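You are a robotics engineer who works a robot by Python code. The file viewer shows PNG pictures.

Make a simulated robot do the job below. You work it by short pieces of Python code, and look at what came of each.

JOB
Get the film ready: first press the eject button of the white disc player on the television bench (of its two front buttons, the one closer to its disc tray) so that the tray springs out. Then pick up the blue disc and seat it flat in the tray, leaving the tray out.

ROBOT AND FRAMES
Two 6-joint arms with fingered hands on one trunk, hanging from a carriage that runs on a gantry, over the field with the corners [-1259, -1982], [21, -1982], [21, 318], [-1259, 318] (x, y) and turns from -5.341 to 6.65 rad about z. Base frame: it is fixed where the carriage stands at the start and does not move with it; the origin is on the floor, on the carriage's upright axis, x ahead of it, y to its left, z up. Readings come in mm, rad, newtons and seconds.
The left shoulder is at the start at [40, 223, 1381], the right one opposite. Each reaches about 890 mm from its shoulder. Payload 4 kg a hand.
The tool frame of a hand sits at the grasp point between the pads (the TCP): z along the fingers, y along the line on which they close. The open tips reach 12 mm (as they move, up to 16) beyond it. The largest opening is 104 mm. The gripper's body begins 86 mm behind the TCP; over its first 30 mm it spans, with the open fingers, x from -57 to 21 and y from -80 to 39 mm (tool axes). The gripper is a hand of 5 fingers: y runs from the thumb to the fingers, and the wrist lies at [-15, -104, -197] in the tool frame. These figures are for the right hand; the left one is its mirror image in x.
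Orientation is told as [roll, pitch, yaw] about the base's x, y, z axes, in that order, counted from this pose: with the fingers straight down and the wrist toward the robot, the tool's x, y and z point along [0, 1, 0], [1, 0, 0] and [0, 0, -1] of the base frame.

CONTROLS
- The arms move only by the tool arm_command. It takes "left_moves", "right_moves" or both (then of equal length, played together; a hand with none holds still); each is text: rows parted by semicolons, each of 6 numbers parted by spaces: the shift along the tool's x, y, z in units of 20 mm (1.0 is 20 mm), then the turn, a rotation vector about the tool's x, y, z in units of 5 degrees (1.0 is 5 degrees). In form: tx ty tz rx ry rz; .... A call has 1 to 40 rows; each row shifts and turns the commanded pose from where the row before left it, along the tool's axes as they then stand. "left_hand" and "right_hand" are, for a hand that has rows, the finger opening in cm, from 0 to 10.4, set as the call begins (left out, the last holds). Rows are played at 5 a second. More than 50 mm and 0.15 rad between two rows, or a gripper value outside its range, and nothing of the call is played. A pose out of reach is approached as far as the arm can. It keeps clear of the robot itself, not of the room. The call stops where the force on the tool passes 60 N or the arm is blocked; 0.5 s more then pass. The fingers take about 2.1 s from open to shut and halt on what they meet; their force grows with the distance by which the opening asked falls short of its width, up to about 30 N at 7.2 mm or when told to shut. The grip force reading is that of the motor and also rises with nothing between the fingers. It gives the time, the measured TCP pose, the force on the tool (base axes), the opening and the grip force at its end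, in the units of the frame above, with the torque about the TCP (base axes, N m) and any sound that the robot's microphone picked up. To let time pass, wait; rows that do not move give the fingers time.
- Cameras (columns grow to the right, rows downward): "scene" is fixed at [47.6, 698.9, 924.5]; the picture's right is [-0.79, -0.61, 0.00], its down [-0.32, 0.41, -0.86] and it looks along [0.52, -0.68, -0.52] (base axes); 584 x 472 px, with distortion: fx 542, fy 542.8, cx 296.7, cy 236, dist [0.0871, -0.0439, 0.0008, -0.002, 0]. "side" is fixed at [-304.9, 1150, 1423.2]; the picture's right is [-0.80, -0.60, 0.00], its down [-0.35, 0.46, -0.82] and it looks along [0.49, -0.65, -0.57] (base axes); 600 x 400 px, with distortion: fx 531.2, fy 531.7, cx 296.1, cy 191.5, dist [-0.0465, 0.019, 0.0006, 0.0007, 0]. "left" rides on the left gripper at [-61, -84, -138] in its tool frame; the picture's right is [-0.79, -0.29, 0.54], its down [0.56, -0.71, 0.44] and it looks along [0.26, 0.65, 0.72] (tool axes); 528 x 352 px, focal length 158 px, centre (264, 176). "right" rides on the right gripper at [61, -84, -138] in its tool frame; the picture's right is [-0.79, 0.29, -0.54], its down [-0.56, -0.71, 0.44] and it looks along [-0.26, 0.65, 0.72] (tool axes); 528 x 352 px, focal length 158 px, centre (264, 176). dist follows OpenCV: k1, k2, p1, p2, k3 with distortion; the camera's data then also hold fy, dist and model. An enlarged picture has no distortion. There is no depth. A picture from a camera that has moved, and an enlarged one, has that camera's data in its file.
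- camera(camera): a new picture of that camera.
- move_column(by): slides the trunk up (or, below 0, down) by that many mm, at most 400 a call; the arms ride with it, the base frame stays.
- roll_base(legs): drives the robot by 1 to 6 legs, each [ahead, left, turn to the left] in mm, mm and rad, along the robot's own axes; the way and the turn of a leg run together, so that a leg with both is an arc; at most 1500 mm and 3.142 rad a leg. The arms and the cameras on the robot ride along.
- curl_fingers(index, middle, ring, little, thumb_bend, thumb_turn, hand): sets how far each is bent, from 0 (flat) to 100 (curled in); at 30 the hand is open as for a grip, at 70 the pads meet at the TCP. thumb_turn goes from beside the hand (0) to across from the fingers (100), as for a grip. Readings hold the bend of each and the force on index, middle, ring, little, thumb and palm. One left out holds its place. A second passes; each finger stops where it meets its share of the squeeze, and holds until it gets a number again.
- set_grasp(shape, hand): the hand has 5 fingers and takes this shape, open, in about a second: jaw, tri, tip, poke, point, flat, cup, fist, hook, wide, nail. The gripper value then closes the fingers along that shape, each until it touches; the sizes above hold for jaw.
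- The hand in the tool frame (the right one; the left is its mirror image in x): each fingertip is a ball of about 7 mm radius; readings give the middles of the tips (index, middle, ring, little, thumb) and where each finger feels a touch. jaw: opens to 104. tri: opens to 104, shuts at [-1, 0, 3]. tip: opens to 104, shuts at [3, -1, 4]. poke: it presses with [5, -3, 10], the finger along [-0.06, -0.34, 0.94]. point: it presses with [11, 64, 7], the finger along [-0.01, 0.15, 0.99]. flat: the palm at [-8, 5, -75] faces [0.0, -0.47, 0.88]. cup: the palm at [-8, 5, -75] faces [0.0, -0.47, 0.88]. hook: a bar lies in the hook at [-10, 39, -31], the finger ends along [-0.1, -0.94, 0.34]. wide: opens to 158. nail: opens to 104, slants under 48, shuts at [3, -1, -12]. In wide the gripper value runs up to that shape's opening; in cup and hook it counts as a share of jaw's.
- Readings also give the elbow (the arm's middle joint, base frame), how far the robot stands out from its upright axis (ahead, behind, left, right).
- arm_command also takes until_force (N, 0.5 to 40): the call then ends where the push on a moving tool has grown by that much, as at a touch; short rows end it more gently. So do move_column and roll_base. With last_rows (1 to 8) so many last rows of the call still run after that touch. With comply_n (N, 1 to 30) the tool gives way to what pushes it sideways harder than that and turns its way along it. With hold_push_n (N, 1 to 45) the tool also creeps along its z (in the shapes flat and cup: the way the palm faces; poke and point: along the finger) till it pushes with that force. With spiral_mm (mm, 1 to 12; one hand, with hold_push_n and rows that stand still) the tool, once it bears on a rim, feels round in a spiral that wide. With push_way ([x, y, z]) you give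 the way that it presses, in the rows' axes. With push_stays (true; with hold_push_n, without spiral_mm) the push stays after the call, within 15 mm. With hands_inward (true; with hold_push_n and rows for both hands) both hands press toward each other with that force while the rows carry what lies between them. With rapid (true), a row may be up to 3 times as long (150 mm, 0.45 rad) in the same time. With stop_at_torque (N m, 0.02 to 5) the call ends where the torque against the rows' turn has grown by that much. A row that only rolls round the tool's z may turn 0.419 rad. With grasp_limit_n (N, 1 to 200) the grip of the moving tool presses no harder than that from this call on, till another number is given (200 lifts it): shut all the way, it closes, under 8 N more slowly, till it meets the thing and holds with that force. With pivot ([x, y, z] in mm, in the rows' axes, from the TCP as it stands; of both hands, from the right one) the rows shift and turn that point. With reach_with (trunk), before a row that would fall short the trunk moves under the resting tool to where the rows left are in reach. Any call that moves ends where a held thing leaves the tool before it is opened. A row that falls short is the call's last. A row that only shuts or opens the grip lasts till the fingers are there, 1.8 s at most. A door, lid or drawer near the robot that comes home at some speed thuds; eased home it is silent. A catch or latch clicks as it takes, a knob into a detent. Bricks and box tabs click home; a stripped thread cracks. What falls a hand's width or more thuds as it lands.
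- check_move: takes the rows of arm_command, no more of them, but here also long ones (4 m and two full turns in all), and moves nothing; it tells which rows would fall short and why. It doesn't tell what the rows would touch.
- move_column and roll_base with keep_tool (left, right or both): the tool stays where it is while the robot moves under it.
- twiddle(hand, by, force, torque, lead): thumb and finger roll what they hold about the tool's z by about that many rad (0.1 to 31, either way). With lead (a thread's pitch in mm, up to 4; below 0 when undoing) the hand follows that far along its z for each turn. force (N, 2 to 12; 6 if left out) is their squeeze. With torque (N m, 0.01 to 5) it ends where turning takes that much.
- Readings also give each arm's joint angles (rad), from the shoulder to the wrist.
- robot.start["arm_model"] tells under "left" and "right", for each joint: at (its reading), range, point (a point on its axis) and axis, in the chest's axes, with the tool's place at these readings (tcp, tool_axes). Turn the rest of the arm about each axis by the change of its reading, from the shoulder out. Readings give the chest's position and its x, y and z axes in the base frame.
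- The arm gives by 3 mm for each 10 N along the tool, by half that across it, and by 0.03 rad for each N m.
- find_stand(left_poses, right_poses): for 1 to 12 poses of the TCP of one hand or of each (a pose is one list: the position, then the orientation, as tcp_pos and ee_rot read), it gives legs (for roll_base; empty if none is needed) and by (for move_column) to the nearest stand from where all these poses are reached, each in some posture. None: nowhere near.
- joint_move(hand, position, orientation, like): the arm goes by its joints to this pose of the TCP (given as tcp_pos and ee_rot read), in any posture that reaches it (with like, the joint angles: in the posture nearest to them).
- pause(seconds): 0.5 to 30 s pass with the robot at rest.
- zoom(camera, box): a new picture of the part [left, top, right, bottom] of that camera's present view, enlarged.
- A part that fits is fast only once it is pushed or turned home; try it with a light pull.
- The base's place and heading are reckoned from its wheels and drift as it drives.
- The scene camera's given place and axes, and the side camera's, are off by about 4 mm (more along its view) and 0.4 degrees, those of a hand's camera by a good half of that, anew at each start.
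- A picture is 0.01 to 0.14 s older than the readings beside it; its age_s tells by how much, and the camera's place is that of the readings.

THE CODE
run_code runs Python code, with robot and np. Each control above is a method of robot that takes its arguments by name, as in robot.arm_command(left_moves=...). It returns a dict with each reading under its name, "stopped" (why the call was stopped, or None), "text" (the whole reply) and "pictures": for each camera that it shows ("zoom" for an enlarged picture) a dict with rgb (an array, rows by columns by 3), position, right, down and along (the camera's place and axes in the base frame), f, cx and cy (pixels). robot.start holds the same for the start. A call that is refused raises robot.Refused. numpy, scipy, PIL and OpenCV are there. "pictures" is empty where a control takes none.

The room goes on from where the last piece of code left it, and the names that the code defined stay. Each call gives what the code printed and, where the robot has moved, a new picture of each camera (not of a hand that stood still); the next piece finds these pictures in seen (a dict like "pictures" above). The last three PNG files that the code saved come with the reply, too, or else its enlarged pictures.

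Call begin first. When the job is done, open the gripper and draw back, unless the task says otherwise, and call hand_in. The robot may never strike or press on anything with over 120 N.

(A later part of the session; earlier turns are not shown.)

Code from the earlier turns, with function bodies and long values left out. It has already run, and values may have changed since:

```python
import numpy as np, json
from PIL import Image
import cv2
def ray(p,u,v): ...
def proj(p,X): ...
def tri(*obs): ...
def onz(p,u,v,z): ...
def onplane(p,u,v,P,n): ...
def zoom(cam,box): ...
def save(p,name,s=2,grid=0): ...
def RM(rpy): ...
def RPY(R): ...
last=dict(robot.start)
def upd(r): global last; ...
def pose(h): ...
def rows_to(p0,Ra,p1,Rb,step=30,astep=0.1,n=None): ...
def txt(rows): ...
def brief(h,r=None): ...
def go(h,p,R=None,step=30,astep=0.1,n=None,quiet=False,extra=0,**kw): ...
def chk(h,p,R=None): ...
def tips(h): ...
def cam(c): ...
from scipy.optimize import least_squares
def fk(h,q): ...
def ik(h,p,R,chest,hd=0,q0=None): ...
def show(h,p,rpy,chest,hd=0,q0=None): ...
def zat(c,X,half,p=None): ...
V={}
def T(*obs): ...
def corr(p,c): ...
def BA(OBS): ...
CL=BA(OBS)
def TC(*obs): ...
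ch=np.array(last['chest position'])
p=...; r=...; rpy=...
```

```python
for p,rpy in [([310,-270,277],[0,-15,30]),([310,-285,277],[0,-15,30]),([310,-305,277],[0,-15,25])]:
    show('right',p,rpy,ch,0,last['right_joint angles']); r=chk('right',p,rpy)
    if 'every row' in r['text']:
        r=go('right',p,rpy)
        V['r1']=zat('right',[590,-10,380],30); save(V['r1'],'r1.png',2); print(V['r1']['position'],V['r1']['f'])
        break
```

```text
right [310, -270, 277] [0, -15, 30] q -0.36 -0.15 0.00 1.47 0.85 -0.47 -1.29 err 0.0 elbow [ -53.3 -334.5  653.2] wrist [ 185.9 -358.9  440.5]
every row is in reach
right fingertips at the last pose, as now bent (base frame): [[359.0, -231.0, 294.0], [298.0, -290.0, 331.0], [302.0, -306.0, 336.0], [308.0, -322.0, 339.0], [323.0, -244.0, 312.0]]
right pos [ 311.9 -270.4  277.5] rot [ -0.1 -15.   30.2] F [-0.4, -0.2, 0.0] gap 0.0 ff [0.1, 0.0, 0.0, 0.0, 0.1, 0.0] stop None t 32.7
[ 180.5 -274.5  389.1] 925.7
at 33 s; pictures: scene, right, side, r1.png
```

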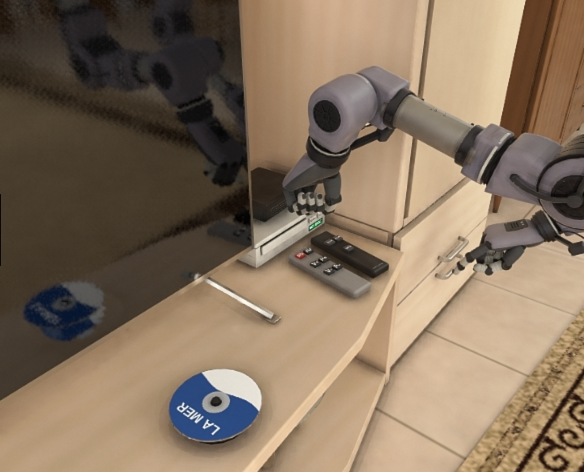

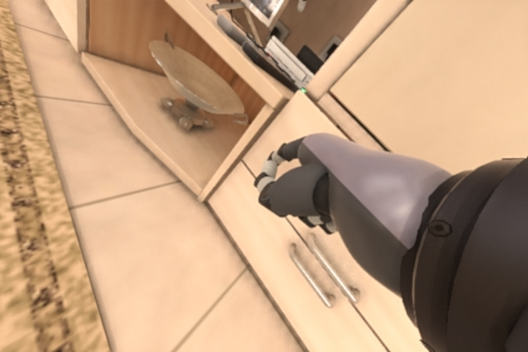

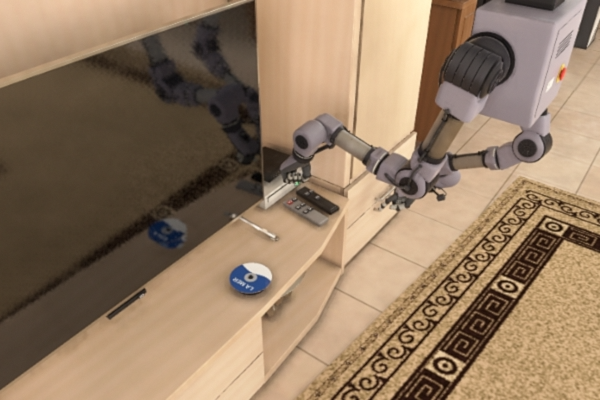

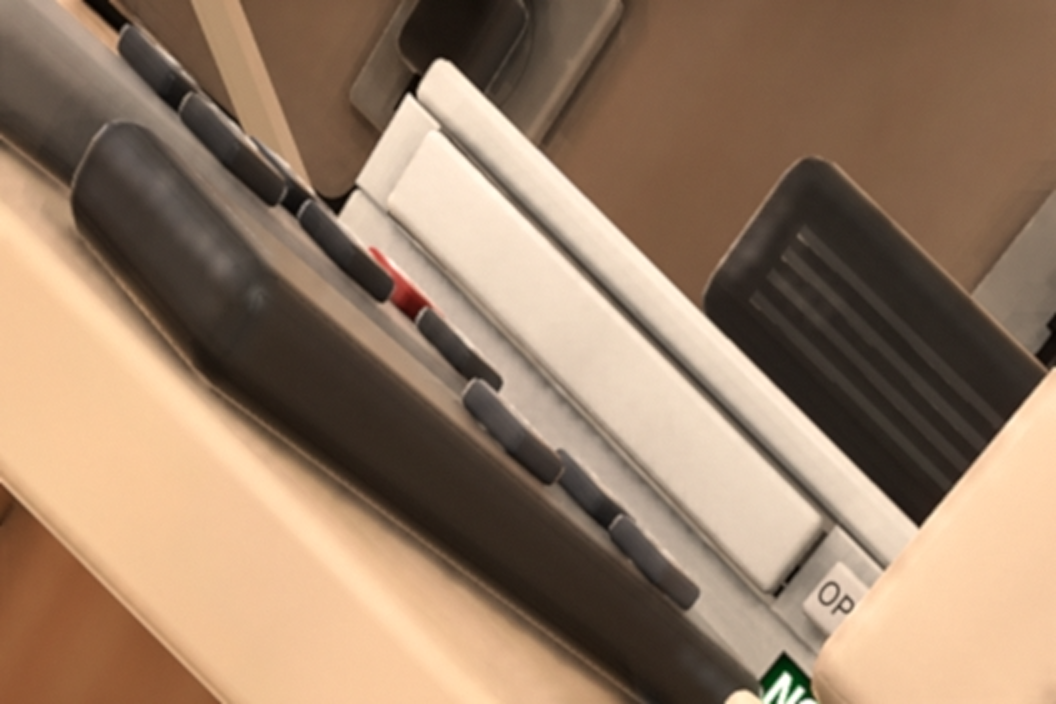

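```python
r=upd(robot.pause(seconds=0.5)); print(r['left_fingertips'][0],r['left_bend'])
tipT=np.array(last['left_fingertips'][0])
Rp=RM(np.radians([0,15,-20]))
def gotip(X,R=None,**kw):
    R=Rp if R is None else R
    return go('left',np.array(X)-R@tipT,R,**kw)
for X in ([585,-87,430],[590,-87,389],[618,-87,389]):
    r=chk('left',np.array(X)-Rp@tipT,Rp)
r=gotip([585,-87,430]); print(tips('left'))
```

```text
[-14.9, 90.7, -18.2] [3.0, 100.0, 100.0, 100.0, 98.0, 88.0]
left hand would fall short: row 2, 3 (row 2: the arm would meet the robot's body; short by 25.0 mm and 0.0 rad; the last pose is in reach with the trunk moved by 150.0 mm; with reach_with the robot looks for a place from which the rows are in reach)
left fingertips at the last pose, as now bent (base frame): [[586.0, -87.0, 431.0], [515.0, -34.0, 493.0], [520.0, -18.0, 500.0], [525.0, -3.0, 504.0], [533.0, -70.0, 455.0]]
left hand would fall short: row 2, 3 (row 2: the arm would meet the robot's body; short by 24.0 mm and 0.0 rad; the last pose is in reach with the trunk moved by 100.0 mm; with reach_with the robot looks for a place from which the rows are in reach)
left fingertips at the last pose, as now bent (base frame): [[591.0, -87.0, 390.0], [520.0, -34.0, 452.0], [525.0, -18.0, 459.0], [530.0, -3.0, 463.0], [538.0, -70.0, 414.0]]
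left hand would fall short: row 3, 4 (row 3: the arm would meet the robot's body; short by 28.0 mm and 0.0 rad; the last pose is in reach with the trunk moved by 50.0 mm; with reach_with the robot looks for a place from which the rows are in reach)
left fingertips at the last pose, as now bent (base frame): [[619.0, -87.0, 390.0], [548.0, -34.0, 452.0], [552.0, -18.0, 459.0], [558.0, -3.0, 463.0], [566.0, -70.0, 414.0]]
left pos [496.2  14.1 461.5] rot [  0.3  15.  -19.7] F [0.7, 0.5, -0.3] gap 46.0 ff [0.0, 0.0, 0.0, 0.1, 0.0, 0.0] stop None t 34.1
[[578.  -31.2 455.5]
 [506.9  20.8 518.4]
 [510.7  35.5 525.4]
 [516.5  51.6 528.9]
 [525.1 -15.9 479.9]]
at 34 s; pictures: scene, left, side
```

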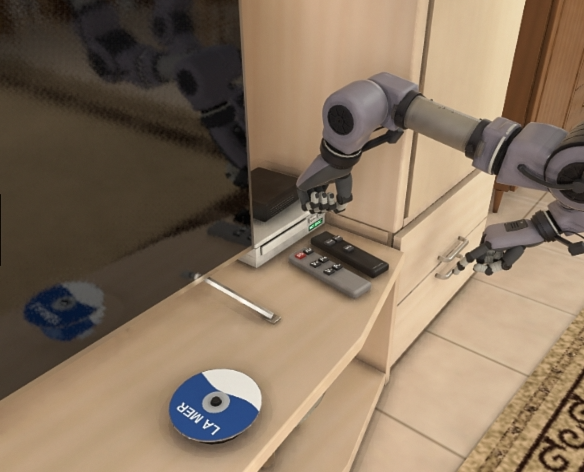

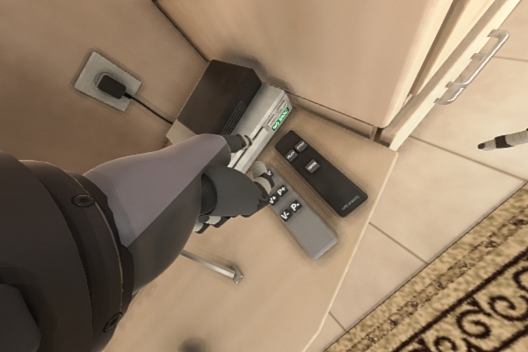

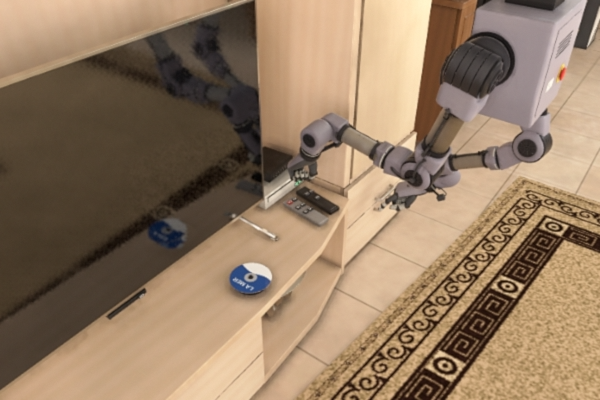

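```python
r=upd(robot.roll_base(legs=[[0,-70,0]],keep_tool='left')); brief('left');brief('right'); print(r['robot x, y, heading'],r['chest position'])
ch=np.array(last['chest position'])
for X in ([585,-87,430],[590,-87,389],[618,-87,389]):
    r=chk('left',np.array(X)-Rp@tipT,Rp)
V[5]=zat('left',[590,-70,380],45)
def mark(p,pts,name,s=2,c=None):
    im=cv2.resize(np.ascontiguousarray(p['rgb']),None,fx=s,fy=s,interpolation=cv2.INTER_CUBIC)
    q=corr(p,c) if c is not None else p
    for X in pts:
        u,v=proj(q,X)[0]; cv2.drawMarker(im,(int(round(u*s+(s-1)/2)),int(round(v*s+(s-1)/2))),(255,0,255),cv2.MARKER_CROSS,12,1)
    Image.fromarray(im).save(name)
LM={'OPEN':[618.3,-86.9,389.1],'PLAY':[616.3,-115.1,390.4],'rOPEN':[514.8,-59.5,377.2],'rPLAY':[555.1,-55.6,376.8],'rSTOP':[551.4,-76.8,377.],'P-':[497,5.4,375.9],'V-':[500.4,26.5,376.4],'IO':[571.2,16.3,376.8]}
mark(V[5],list(LM.values())+[tips('left')[0]],'v5.png',2,CL)
```

```text
left pos [497.2  14.6 460.9] rot [  0.3  15.  -19.8] F [0.6, 0.0, 0.0] gap 46.0 ff [0.1, 0.0, 0.1, 0.1, 0.1, 0.1] stop None t 36.5
right pos [ 312.  -338.2  277.7] rot [ -0.1 -14.9  30. ] F [-1.2, 0.1, -0.6] gap 0.0 ff [0.0, 0.0, 0.1, 0.1, 0.0, 0.0] stop None t 36.5
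[-2.2, -232.2, -0.006] [-1.4, -231.6, 981.3]
every row is in reach
left fingertips at the last pose, as now bent (base frame): [[585.0, -86.0, 431.0], [514.0, -34.0, 493.0], [518.0, -18.0, 500.0], [524.0, -3.0, 504.0], [532.0, -70.0, 454.0]]
every row is in reach
left fingertips at the last pose, as now bent (base frame): [[590.0, -86.0, 390.0], [519.0, -34.0, 452.0], [523.0, -18.0, 459.0], [529.0, -3.0, 463.0], [537.0, -70.0, 413.0]]
every row is in reach
left fingertips at the last pose, as now bent (base frame): [[618.0, -86.0, 390.0], [547.0, -34.0, 452.0], [551.0, -18.0, 458.0], [557.0, -3.0, 463.0], [565.0, -70.0, 413.0]]
at 36 s; pictures: scene, right, side, v5.png
```

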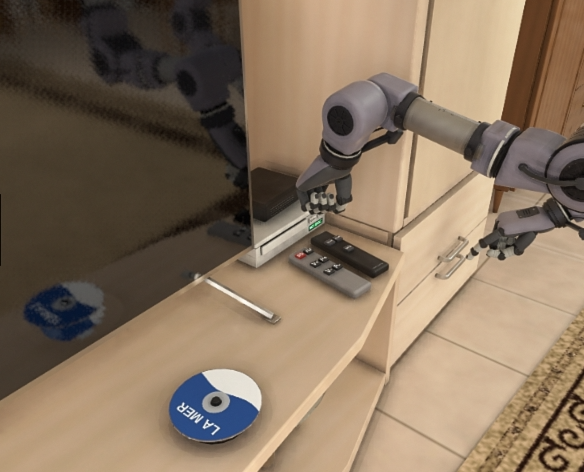

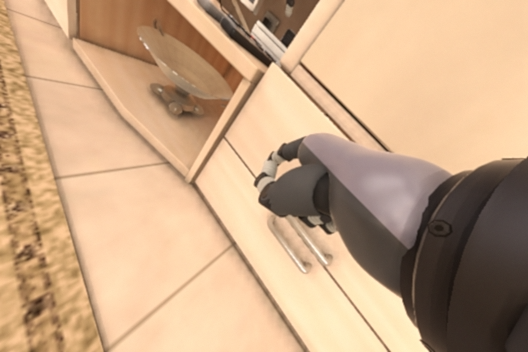

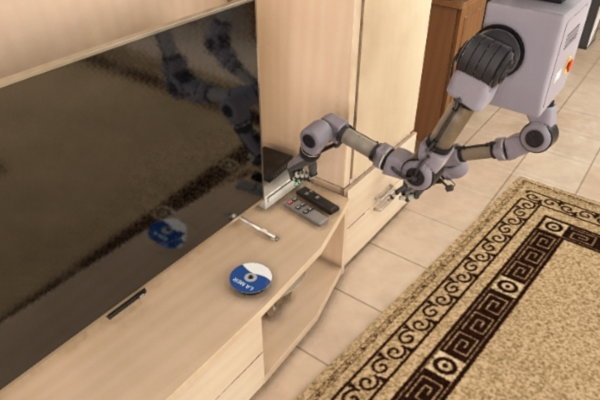

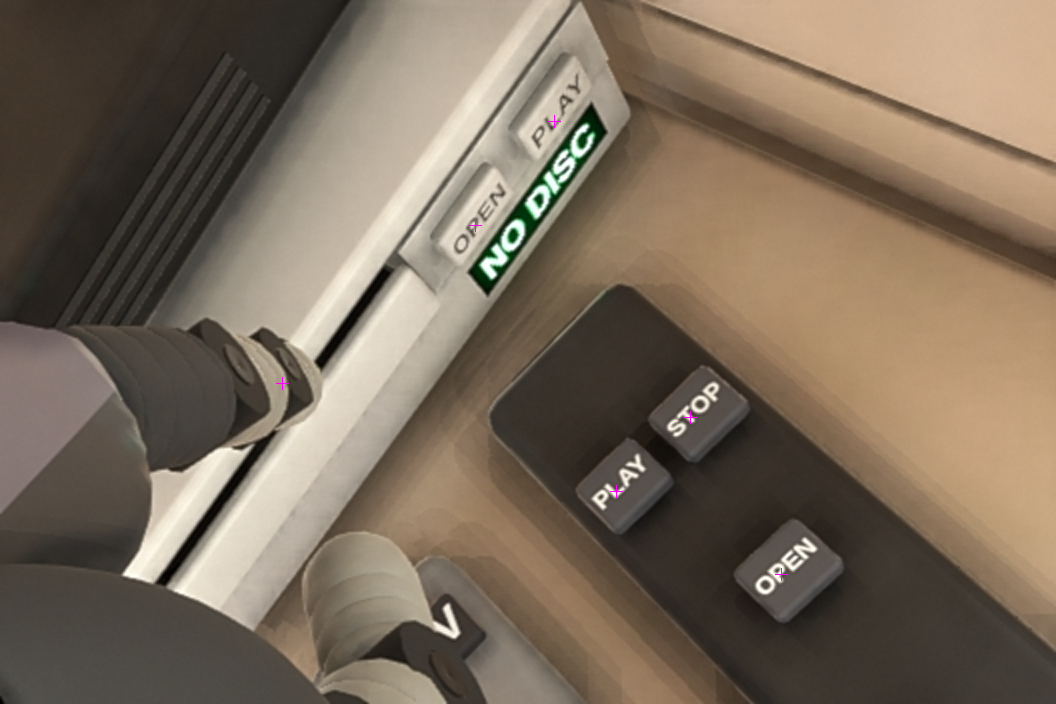

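```python
r=gotip([592,-88,420],step=20)
r=gotip([599,-88,389],step=10); print(tips('left'),last['left_fingertips'][0])
V[6]=zat('left',[605,-85,385],35)
mark(V[6],list(LM.values())+[tips('left')[0]],'v6.png',2,CL)
Zs=zoom('scene',[255,170,365,260]); mark(Zs,[],'s.png',2)
```

```text
left pos [510.4 -41.  425.5] rot [  0.3  15.  -19.7] F [0.7, 0.0, -0.2] gap 46.0 ff [0.1, 0.0, 0.0, 0.1, 0.0, 0.0] stop None t 37.7
left pos [517.5 -44.1 394.5] rot [ -0.5  15.  -19.9] F [0.5, 0.6, -0.6] gap 46.0 ff [0.0, 0.0, 0.0, 0.0, 0.1, 0.0] stop None t 38.9
[[599.3 -89.4 388.8]
 [528.4 -36.6 451.2]
 [532.3 -21.8 458. ]
 [538.1  -5.6 461.3]
 [546.5 -73.8 413.2]] [-14.9, 90.7, -18.2]
at 39 s; pictures: scene, left, side, v6.png, s.png
```

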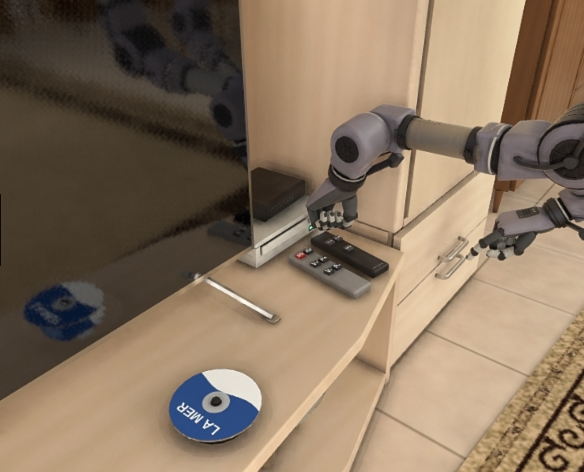

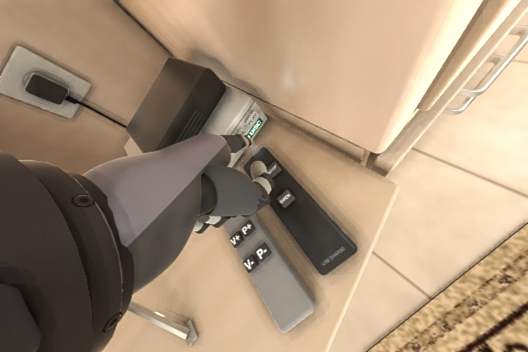

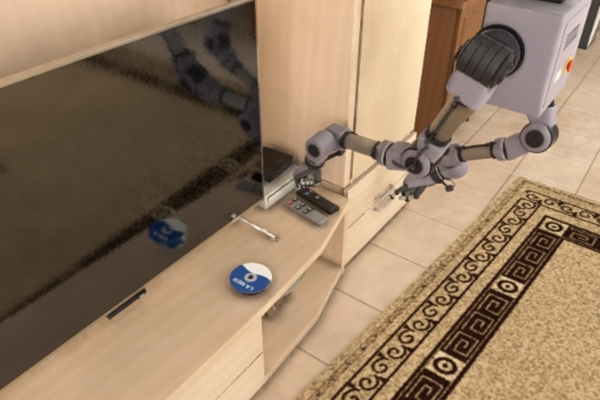

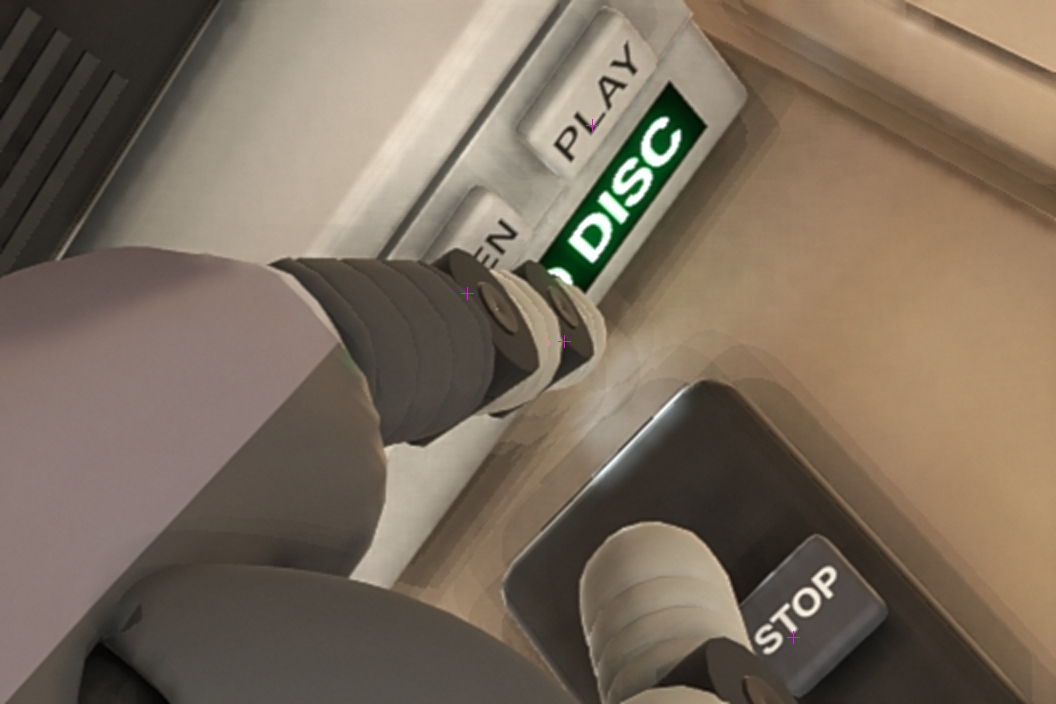

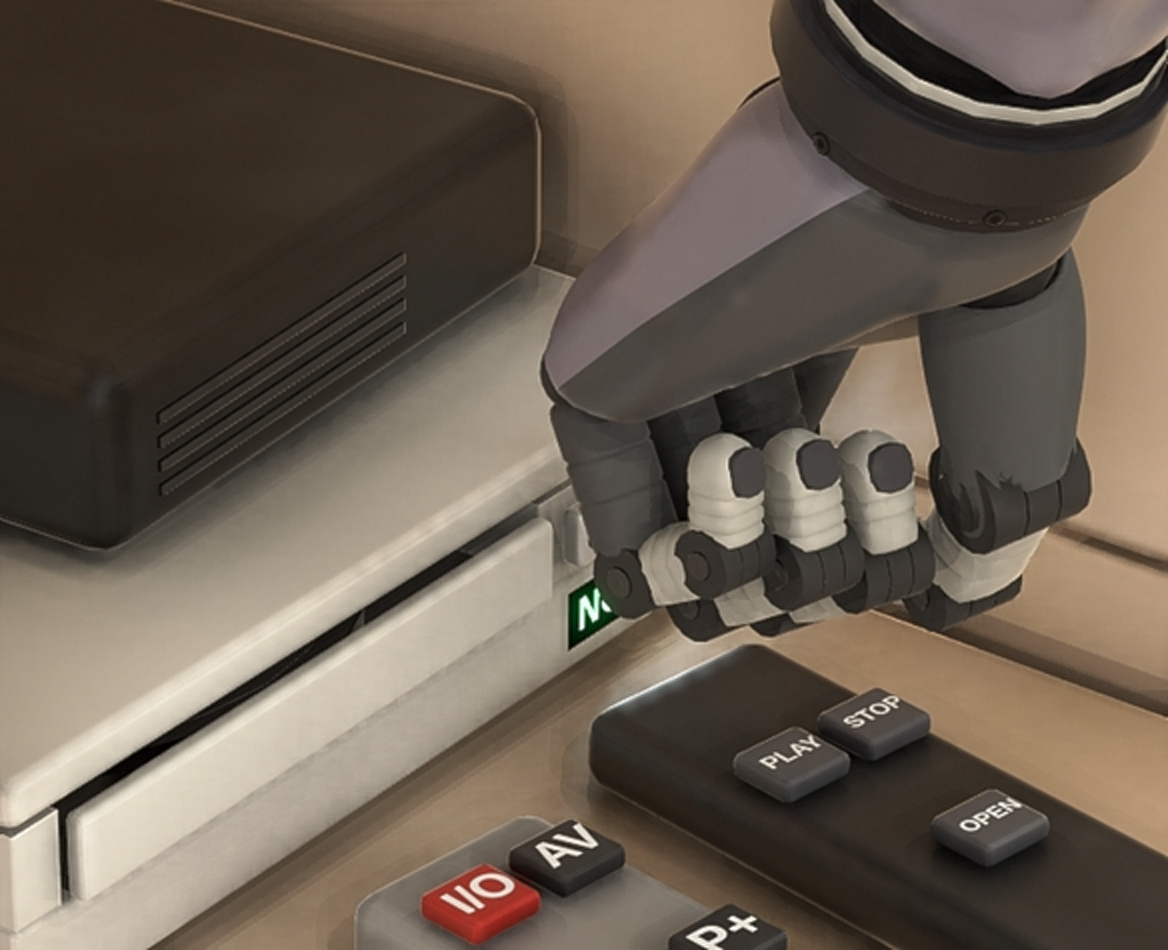

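```python
p0,Ra=pose('left')
r=go('left',p0+np.array([17.5,0.8,0]),Ra,n=14,until_force=4)
print(r['text']); print(tips('left'))
```

```text
left pos [532.4 -41.7 394.1] rot [ -0.4  15.  -20.1] F [-2.6, 0.0, 1.4] gap 46.0 ff [3.3, 0.0, 0.0, 0.2, 0.0, 0.1] stop stopped in row 14 (left hand): the force on the tool changed by as much as was asked; the commanded pose now lies on the row's line, as far along as the tool got t 42.5
t: 42.5
left_tcp_pos: [532.4, -41.7, 394.1]
left_ee_rot: [-0.007, 0.262, -0.351]
left_force: [-2.6, 0.0, 1.4]
left_torque: [-0.04, -0.03, -0.05]
left_finger_gap: 46.0
left_grasp_force: 1.4
left_shape: fingers
left_bend: [3.0, 100.0, 100.0, 100.0, 98.0, 88.0]
left_finger forces: [3.3, 0.0, 0.0, 0.2, 0.0, 0.1]
left_fingertips: [[-14.9, 90.7, -18.2], [10.3, -7.2, -56.9], [25.4, -10.3, -63.2], [42.6, -11.2, -66.5], [-18.3, 31.3, -27.6]]
left_touch: [[-10.4, 99.7, -18.8], -, -, -, -]
left_joint angles: [0.347, -0.122, 0.0, 1.15, 0.014, -1.136, -0.325]
left_elbow: [184.4, -49.0, 672.9]
right_tcp_pos: [310.5, -337.9, 278.0]
right_ee_rot: [-0.001, -0.26, 0.523]
right_force: [0.2, 0.1, -1.3]
right_torque: [-0.01, -0.04, -0.04]
right_finger_gap: 0.0
right_grasp_force: 0.0
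right_shape: point
right_bend: [29.0, 100.0, 100.0, 100.0, 98.0, 88.0]
right_finger forces: [0.1, 0.1, 0.0, 0.0, 0.0, 0.1]
right_fingertips: [[11.2, 63.1, 0.0], [-9.5, -7.6, -56.6], [-26.5, -9.8, -63.2], [-41.7, -12.2, -67.1], [17.3, 31.5, -27.1]]
right_joint angles: [-0.354, -0.154, 0.0, 1.463, 0.843, -0.473, -1.283]
right_elbow: [-52.4, -400.8, 653.8]
left joints allow a turn about the tool's z of: [0.873, -0.349]
trunk travel left (down, up): [-155.0, 645.0]
robot x, y, heading: [-2.2, -232.3, -0.006]
stands out: [628.0, 118.0, 285.0, 286.0]
chest position: [-2.0, -231.8, 982.5]
chest axes: [[1.0, -0.0046, -0.0007], [0.0046, 1.0, 0.0002], [0.0007, -0.0002, 1.0]]
heard: click
stopped in row 14 (left hand): the force on the tool changed by as much as was asked; the commanded pose now lies on the row's line, as far along as the tool got
[[614.  -87.3 388.3]
 [543.4 -34.3 450.9]
 [547.3 -19.6 457.6]
 [553.2  -3.4 460.9]
 [561.3 -71.6 412.8]]
at 43 s; pictures: scene, left, side
```

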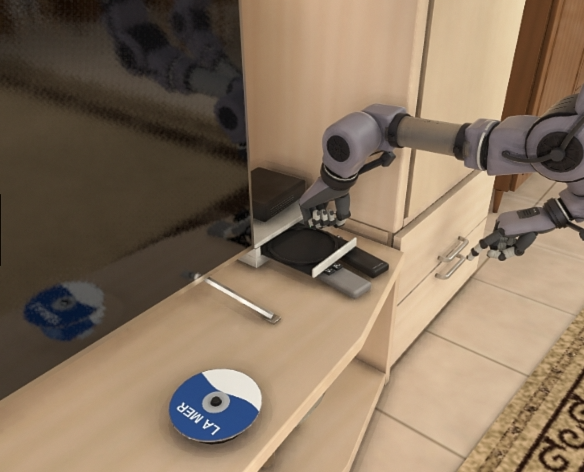

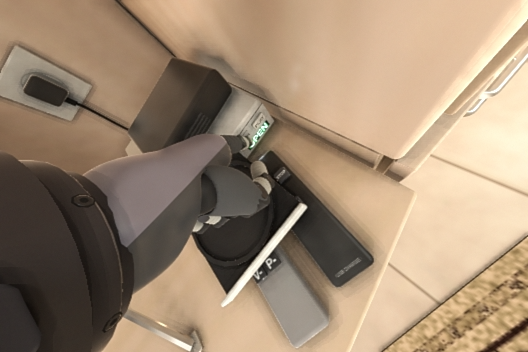

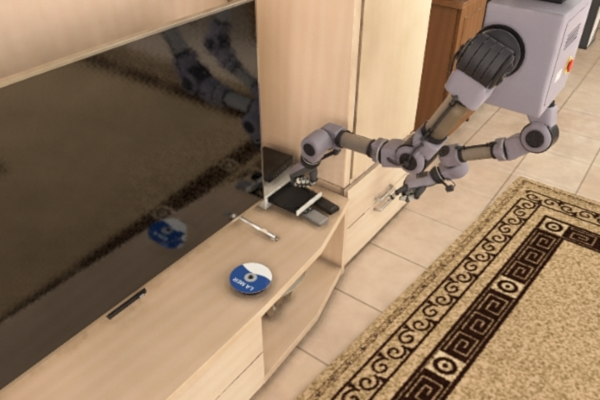

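```python
p0,Ra=pose('left')
r=go('left',p0+np.array([-15,0,2]),Ra,n=3)
r=go('left',p0+np.array([-20,0,60]),Ra,n=4)
r=go('left',[490,110,470],[0,10,0],step=25)
V[7]=zat('left',[560,0,388],55); save(V[7],'v7.png',2)
V['s1']=zat('scene',[560,0,388],45); save(V['s1'],'s.png',2)
```

```text
left pos [518.4 -42.1 396.9] rot [ -0.5  14.8 -20.1] F [-0.1, -0.1, -0.3] gap 46.2 ff [0.0, 0.0, 0.0, 0.0, 0.0, 0.1] stop None t 44.2
left pos [513.3 -42.8 454.4] rot [ -0.1  15.2 -20.3] F [0.1, -0.7, 0.9] gap 45.5 ff [0.1, 0.0, 0.1, 0.0, 0.0, 0.0] stop None t 45.4
left pos [489.4 110.7 468.6] rot [-0.2  9.9 -0.1] F [-0.6, -0.3, -0.1] gap 45.5 ff [0.1, 0.0, 0.1, 0.0, 0.1, 0.0] stop None t 47.3
at 47 s; pictures: scene, left, side, v7.png, s.png
```

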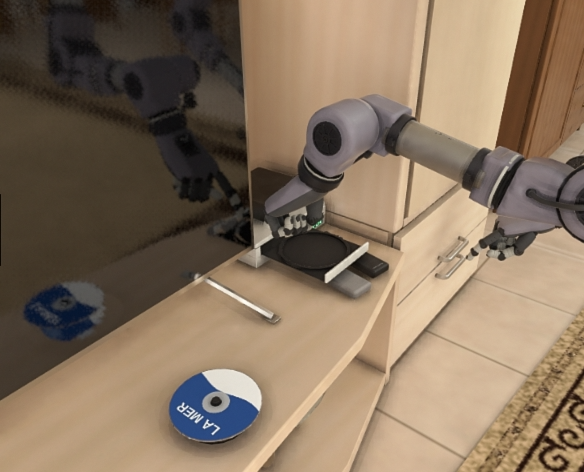

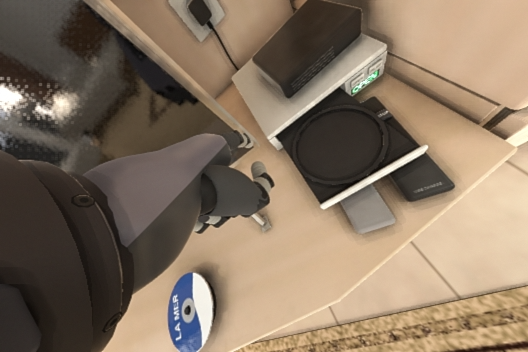

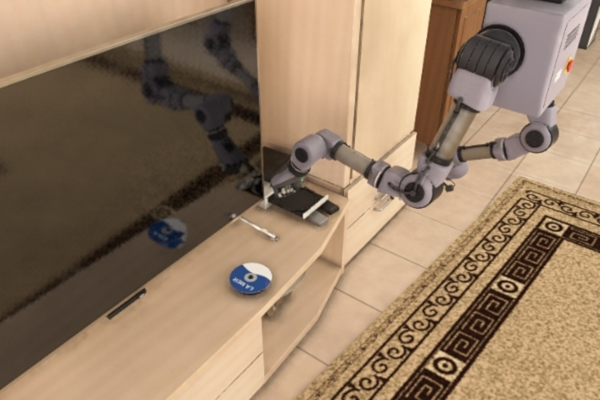

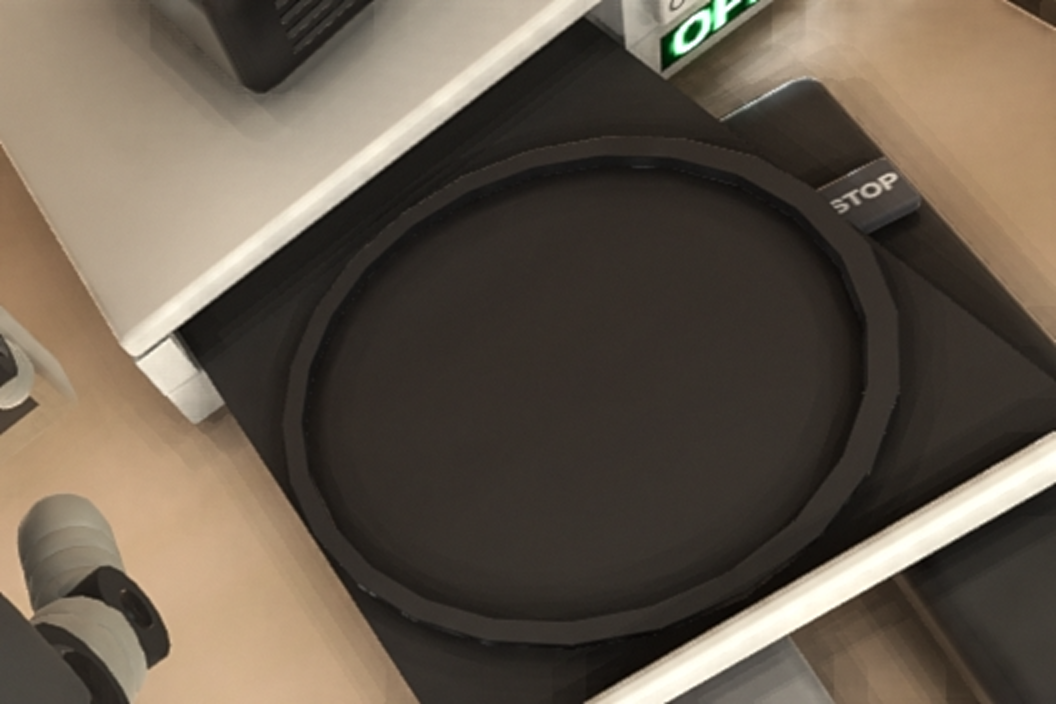

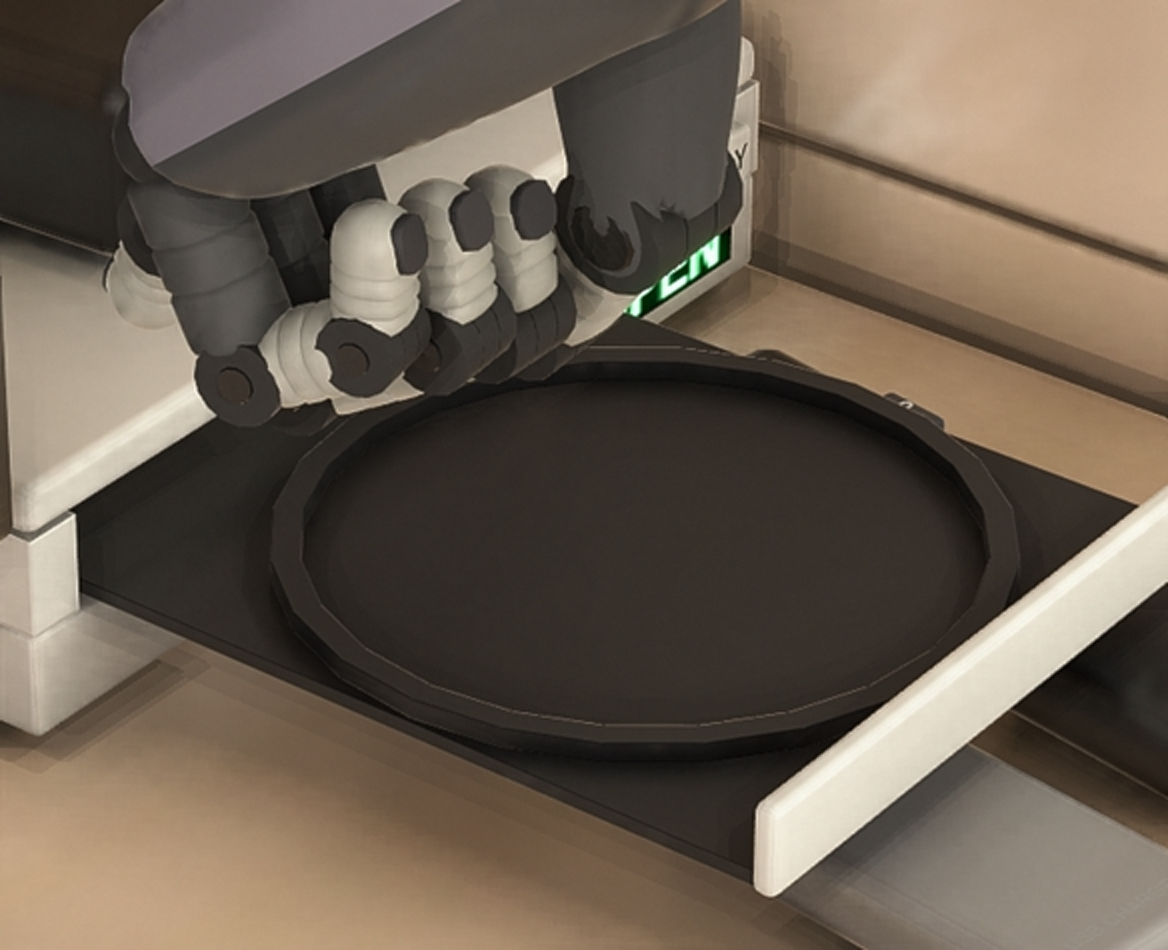

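```python
def enh(p,name,s=2,lo=15,hi=110,pts=(),c=None):
    q=dict(p);q['rgb']=np.clip((p['rgb'].astype(float)-lo)/(hi-lo)*255,0,255).astype(np.uint8)
    mark(q,pts,name,s,c)
r=go('left',[500,90,460],[0,25,0],step=25)
V[8]=zat('left',[550,0,388],62)
r=go('left',[420,70,450],[0,-10,10],step=25)
V[9]=zat('left',[550,0,388],48)
for k in (7,8,9): enh(V[k],f'v{k}.png')
```

```text
left pos [500.8  89.2 460.7] rot [-0.1 24.9  0.2] F [-0.4, -0.1, -1.0] gap 45.5 ff [0.0, 0.0, 0.0, 0.0, 0.0, 0.1] stop None t 48.4
left pos [418.9  71.7 450.8] rot [ 0.1 -9.5  9.8] F [0.0, -0.3, -0.5] gap 45.5 ff [0.1, 0.0, 0.0, 0.0, 0.0, 0.0] stop None t 50.9
at 51 s; pictures: scene, left, side, v7.png, v8.png, v9.png
```

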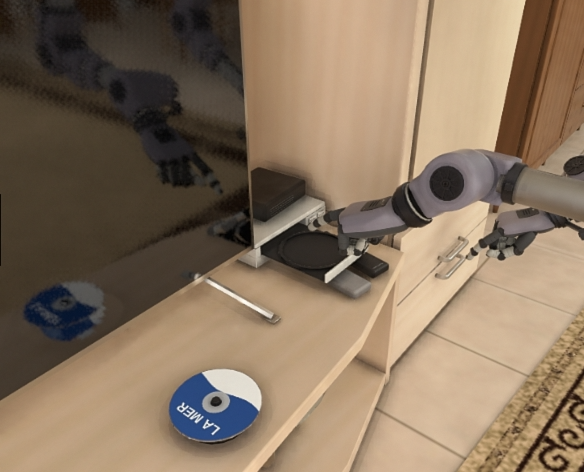

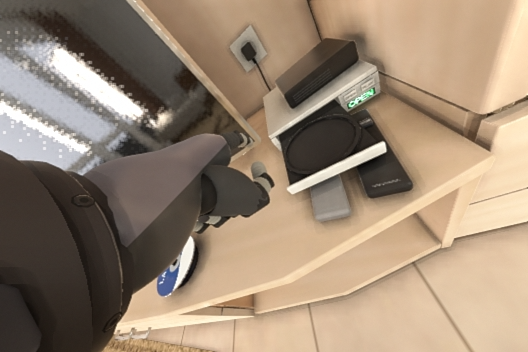

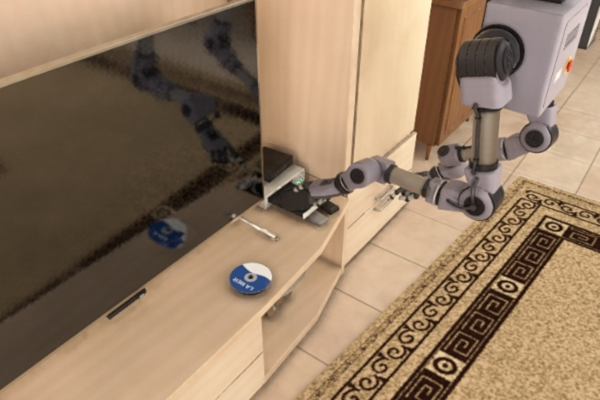

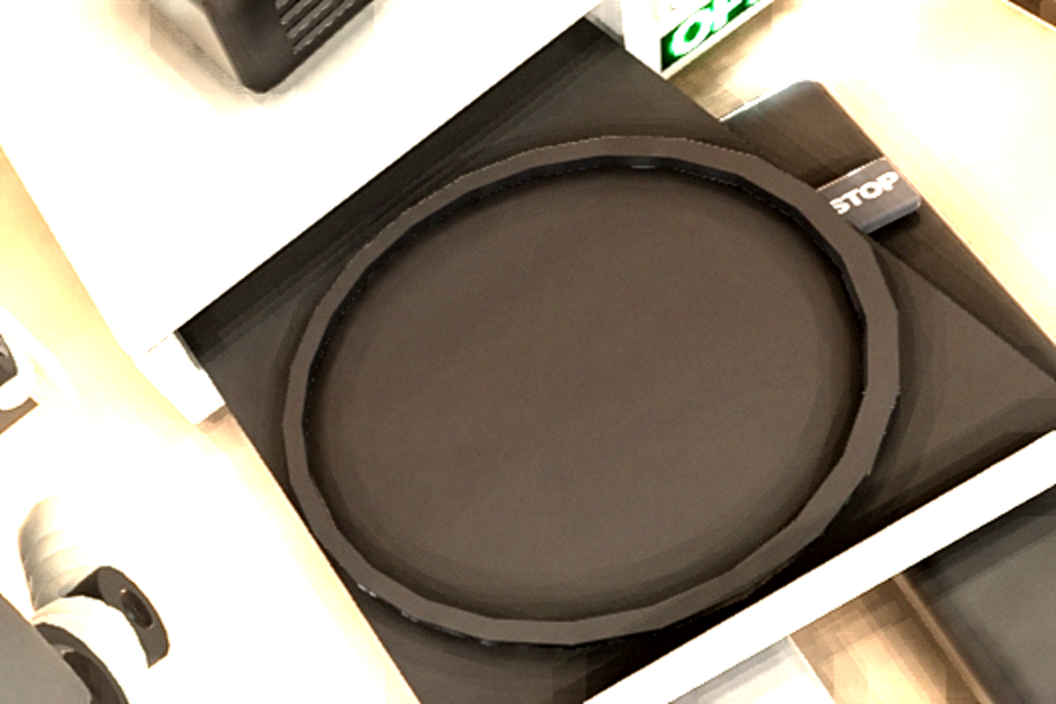

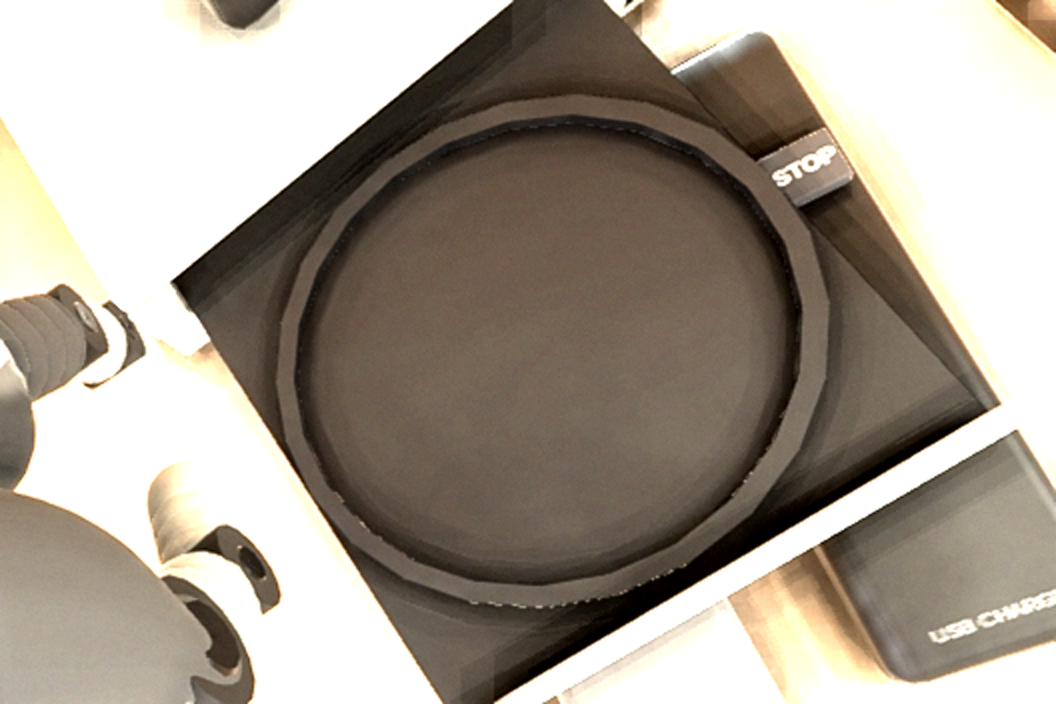

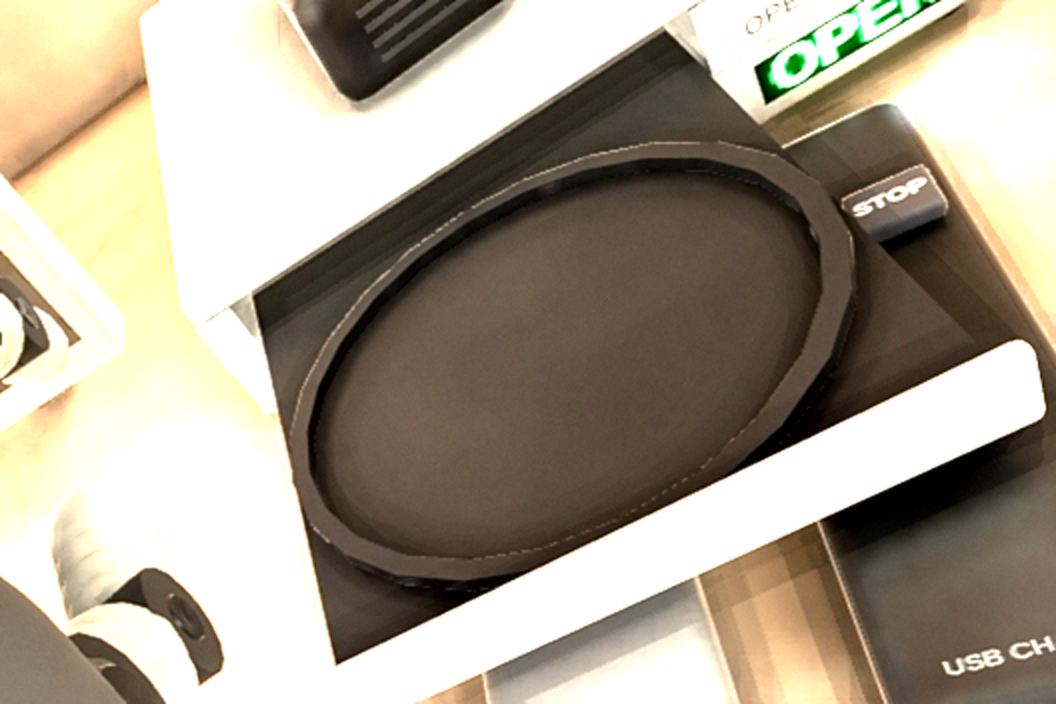

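```python
inner={7:[(303,420),(309,365),(335,310),(420,222),(530,168),(600,156),(668,157),(735,175),(797,209),(843,260),(867,322),(866,390),(842,460),(795,523),(728,575),(650,607),(565,622),(488,617),(418,596),(365,560),(325,505)],
8:[(297,370),(303,305),(325,255),(365,203),(425,157),(497,124),(565,115),(635,122),(700,148),(752,190),(787,246),(802,308),(798,374),(775,440),(735,497),(678,545),(610,574),(540,585),(470,579),(410,555),(355,518),(318,460)],
9:[(308,445),(314,400),(345,340),(440,243),(570,178),(650,158),(715,160),(770,180),(805,212),(821,255),(820,305),(795,365),(750,427),(690,478),(610,524),(540,548),(470,559),(410,555),(360,536),(322,500)]}
outer={7:[(284,430),(290,370),(313,315),(400,216),(510,156),(615,136),(685,138),(755,157),(820,194),(872,245),(898,315),(899,392),(870,475),(822,540),(748,595),(660,630),(570,644),(485,640),(410,616),(345,572),(300,505)],
8:[(276,380),(281,320),(302,262),(340,205),(400,152),(490,107),(575,94),(650,102),(718,131),(775,180),(814,240),(829,305),(826,378),(800,450),(755,515),(690,567),(615,597),(540,607),(465,600),(395,572),(335,525),(295,460)],
9:[(290,450),(298,395),(335,330),(420,240),(560,166),(650,144),(715,142),(780,156),(822,185),(852,235),(853,290),(830,360),(785,425),(470,580),(400,576),(345,552),(308,515)]}
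def fitring(inner,outer,c=CL):
    def res(x):
        o=[]
        for D,rr in ((inner,x[3]),(outer,x[4])):
            for k,pts in D.items():
                p=corr(V[k],c)
                for u,v in pts:
                    X=onz(p,(u-.5)/2,(v-.5)/2,x[2]);o.append(np.hypot(*(X[:2]-x[:2]))-rr)
        return np.array(o)
    s=least_squares(res,[550,0,390,62,67],loss='soft_l1',f_scale=.5);return s.x,np.std(s.fun)
x,e=fitring(inner,outer);print(x,e);RING=x
print(fitring(inner,outer,np.zeros(6)))
def circ(P):
    s=least_squares(lambda x:np.hypot(*(P[:,:2]-x[:2]).T)-x[2],np.r_[P[:,:2].mean(0),60]);return s.x
for k in inner:
    p=corr(V[k],CL);print(k,circ(np.array([onz(p,(u-.5)/2,(v-.5)/2,x[2]) for u,v in inner[k]])),circ(np.array([onz(p,(u-.5)/2,(v-.5)/2,x[2]) for u,v in outer[k]])))
print('STOP',TC((7,864,193),(8,805,166),(9,890,199)),LM['rSTOP'])
# floor of recess: far inner wall foot
for k,u,v in [(7,640,168),(8,570,125),(9,650,171),(9,500,218)]:
    p=corr(V[k],CL)
    for z in (x[2]-3,x[2]-4,x[2]-5): print(k,round(z,1),round(np.hypot(*(onz(p,u/2,v/2,z)[:2]-x[:2])),1),end='; ')
    print()
print('panel top inner',[onz(corr(V[8],CL),u/2,v/2,398) for u,v in [(497,703),(1003,405)]])
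print('player top front',[onz(corr(V[7],CL),u/2,v/2,406) for u,v in [(135,350),(590,5)]])
```

```text
[553.8  -0.4 386.8  60.5  66.1] 0.557792330209898
(array([553.5,  -0.5, 386.9,  60.6,  66.2]), np.float64(0.5384746543208013))
7 [553.2   0.1  60.8] [553.2  -0.   66.2]
8 [554.   -0.5  60.5] [554.   -0.3  66. ]
9 [554.   -1.   60.3] [554.4  -1.   66. ]
STOP (array([554. , -78.2, 373.9]), array([0.4, 0.3, 0.3])) [551.4, -76.8, 377.0]
7 383.8 58.5; 7 382.8 59.3; 7 381.8 60.0; 
8 383.8 59.5; 8 382.8 60.0; 8 381.8 60.6; 
9 383.8 60.0; 9 382.8 61.2; 9 381.8 62.3; 
9 383.8 59.3; 9 382.8 60.8; 9 381.8 62.3; 
panel top inner [array([483.1,  53.7, 398. ]), array([482.9, -63.5, 398. ])]
player top front [array([622.5,  77.9, 406. ]), array([620.1, -58.5, 406. ])]
at 51 s; pictures: none, as the robot has not moved
```

```python
D0=np.array([444,367,372.])
r=go('left',[410,300,480],[0,0,20],step=30)
r=upd(robot.set_grasp(shape='wide',hand='left'))
for p,rpy in [([380,420,470],[0,0,25]),([400,400,460],[0,10,25]),([340,400,440],[0,-15,25])]:
    show('left',p,rpy,last['chest position'],0,last['left_joint angles']); r=chk('left',p,rpy)
r=go('left',[400,420,470],[0,0,20],step=30)
print(last['left_fingertips'],last['left_finger_gap'],last['left_bend'])
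V[10]=zat('left',D0,50); save(V[10],'v10.png',2)
```

```text
left pos [409.2 302.5 477.7] rot [-0.3 -0.2 19.9] F [0.3, 0.1, -0.7] gap 45.5 ff [0.0, 0.0, 0.0, 0.0, 0.1, 0.0] stop None t 53.0
left [380, 420, 470] [0, 0, 25] q -0.31 0.95 0.00 1.43 0.64 -0.58 0.55 err 0.0 elbow [  4.5 271.  781.4] wrist [279.1 389.4 667.2]
every row is in reach
left fingertips at the last pose, as now bent (base frame): [[465.0, 441.0, 491.0], [454.0, 462.0, 489.0], [444.0, 484.0, 492.0], [424.0, 503.0, 508.0], [305.0, 382.0, 487.0]]
left [400, 400, 460] [0, 10, 25] q -0.07 0.84 0.00 1.34 0.72 -0.90 0.32 err 0.0 elbow [ 52.5 247.9 750.8] wrist [331.6 384.6 672.3]
every row is in reach
left fingertips at the last pose, as now bent (base frame): [[487.0, 422.0, 465.0], [475.0, 443.0, 464.0], [465.0, 465.0, 467.0], [448.0, 485.0, 484.0], [328.0, 363.0, 492.0]]
left [340, 400, 440] [0, -15, 25] q -0.53 0.99 0.00 1.18 -1.76 -0.04 3.00 err 0.8 elbow [-30.8 279.8 804.1] wrist [196.5 348.4 603.8]
left hand would fall short: row 3 (row 3: the arm can't take that pose from this posture; short by 8.0 mm and 0.017 rad; another posture of the arm reaches the last pose; with reach_with the robot looks for a place from which the rows are in reach)
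left fingertips at the last pose, as now bent (base frame): [[418.0, 418.0, 482.0], [408.0, 440.0, 480.0], [397.0, 461.0, 483.0], [374.0, 478.0, 495.0], [265.0, 362.0, 435.0]]
left pos [399.8 418.4 473.9] rot [ 0.2 -0.1 19.9] F [0.2, -0.4, -0.6] gap 155.4 ff [0.0, 0.0, 0.0, 0.0, 0.1, 0.0] stop None t 56.1
[[-13.7, 85.1, -17.6], [10.2, 85.9, -16.1], [34.1, 85.7, -19.3], [60.5, 78.1, -39.9], [-0.5, -85.7, -13.9]] 155.4 [11.0, 14.0, 11.0, 0.0, 0.0, 96.0]
at 56 s; pictures: scene, left, side, v10.png
```

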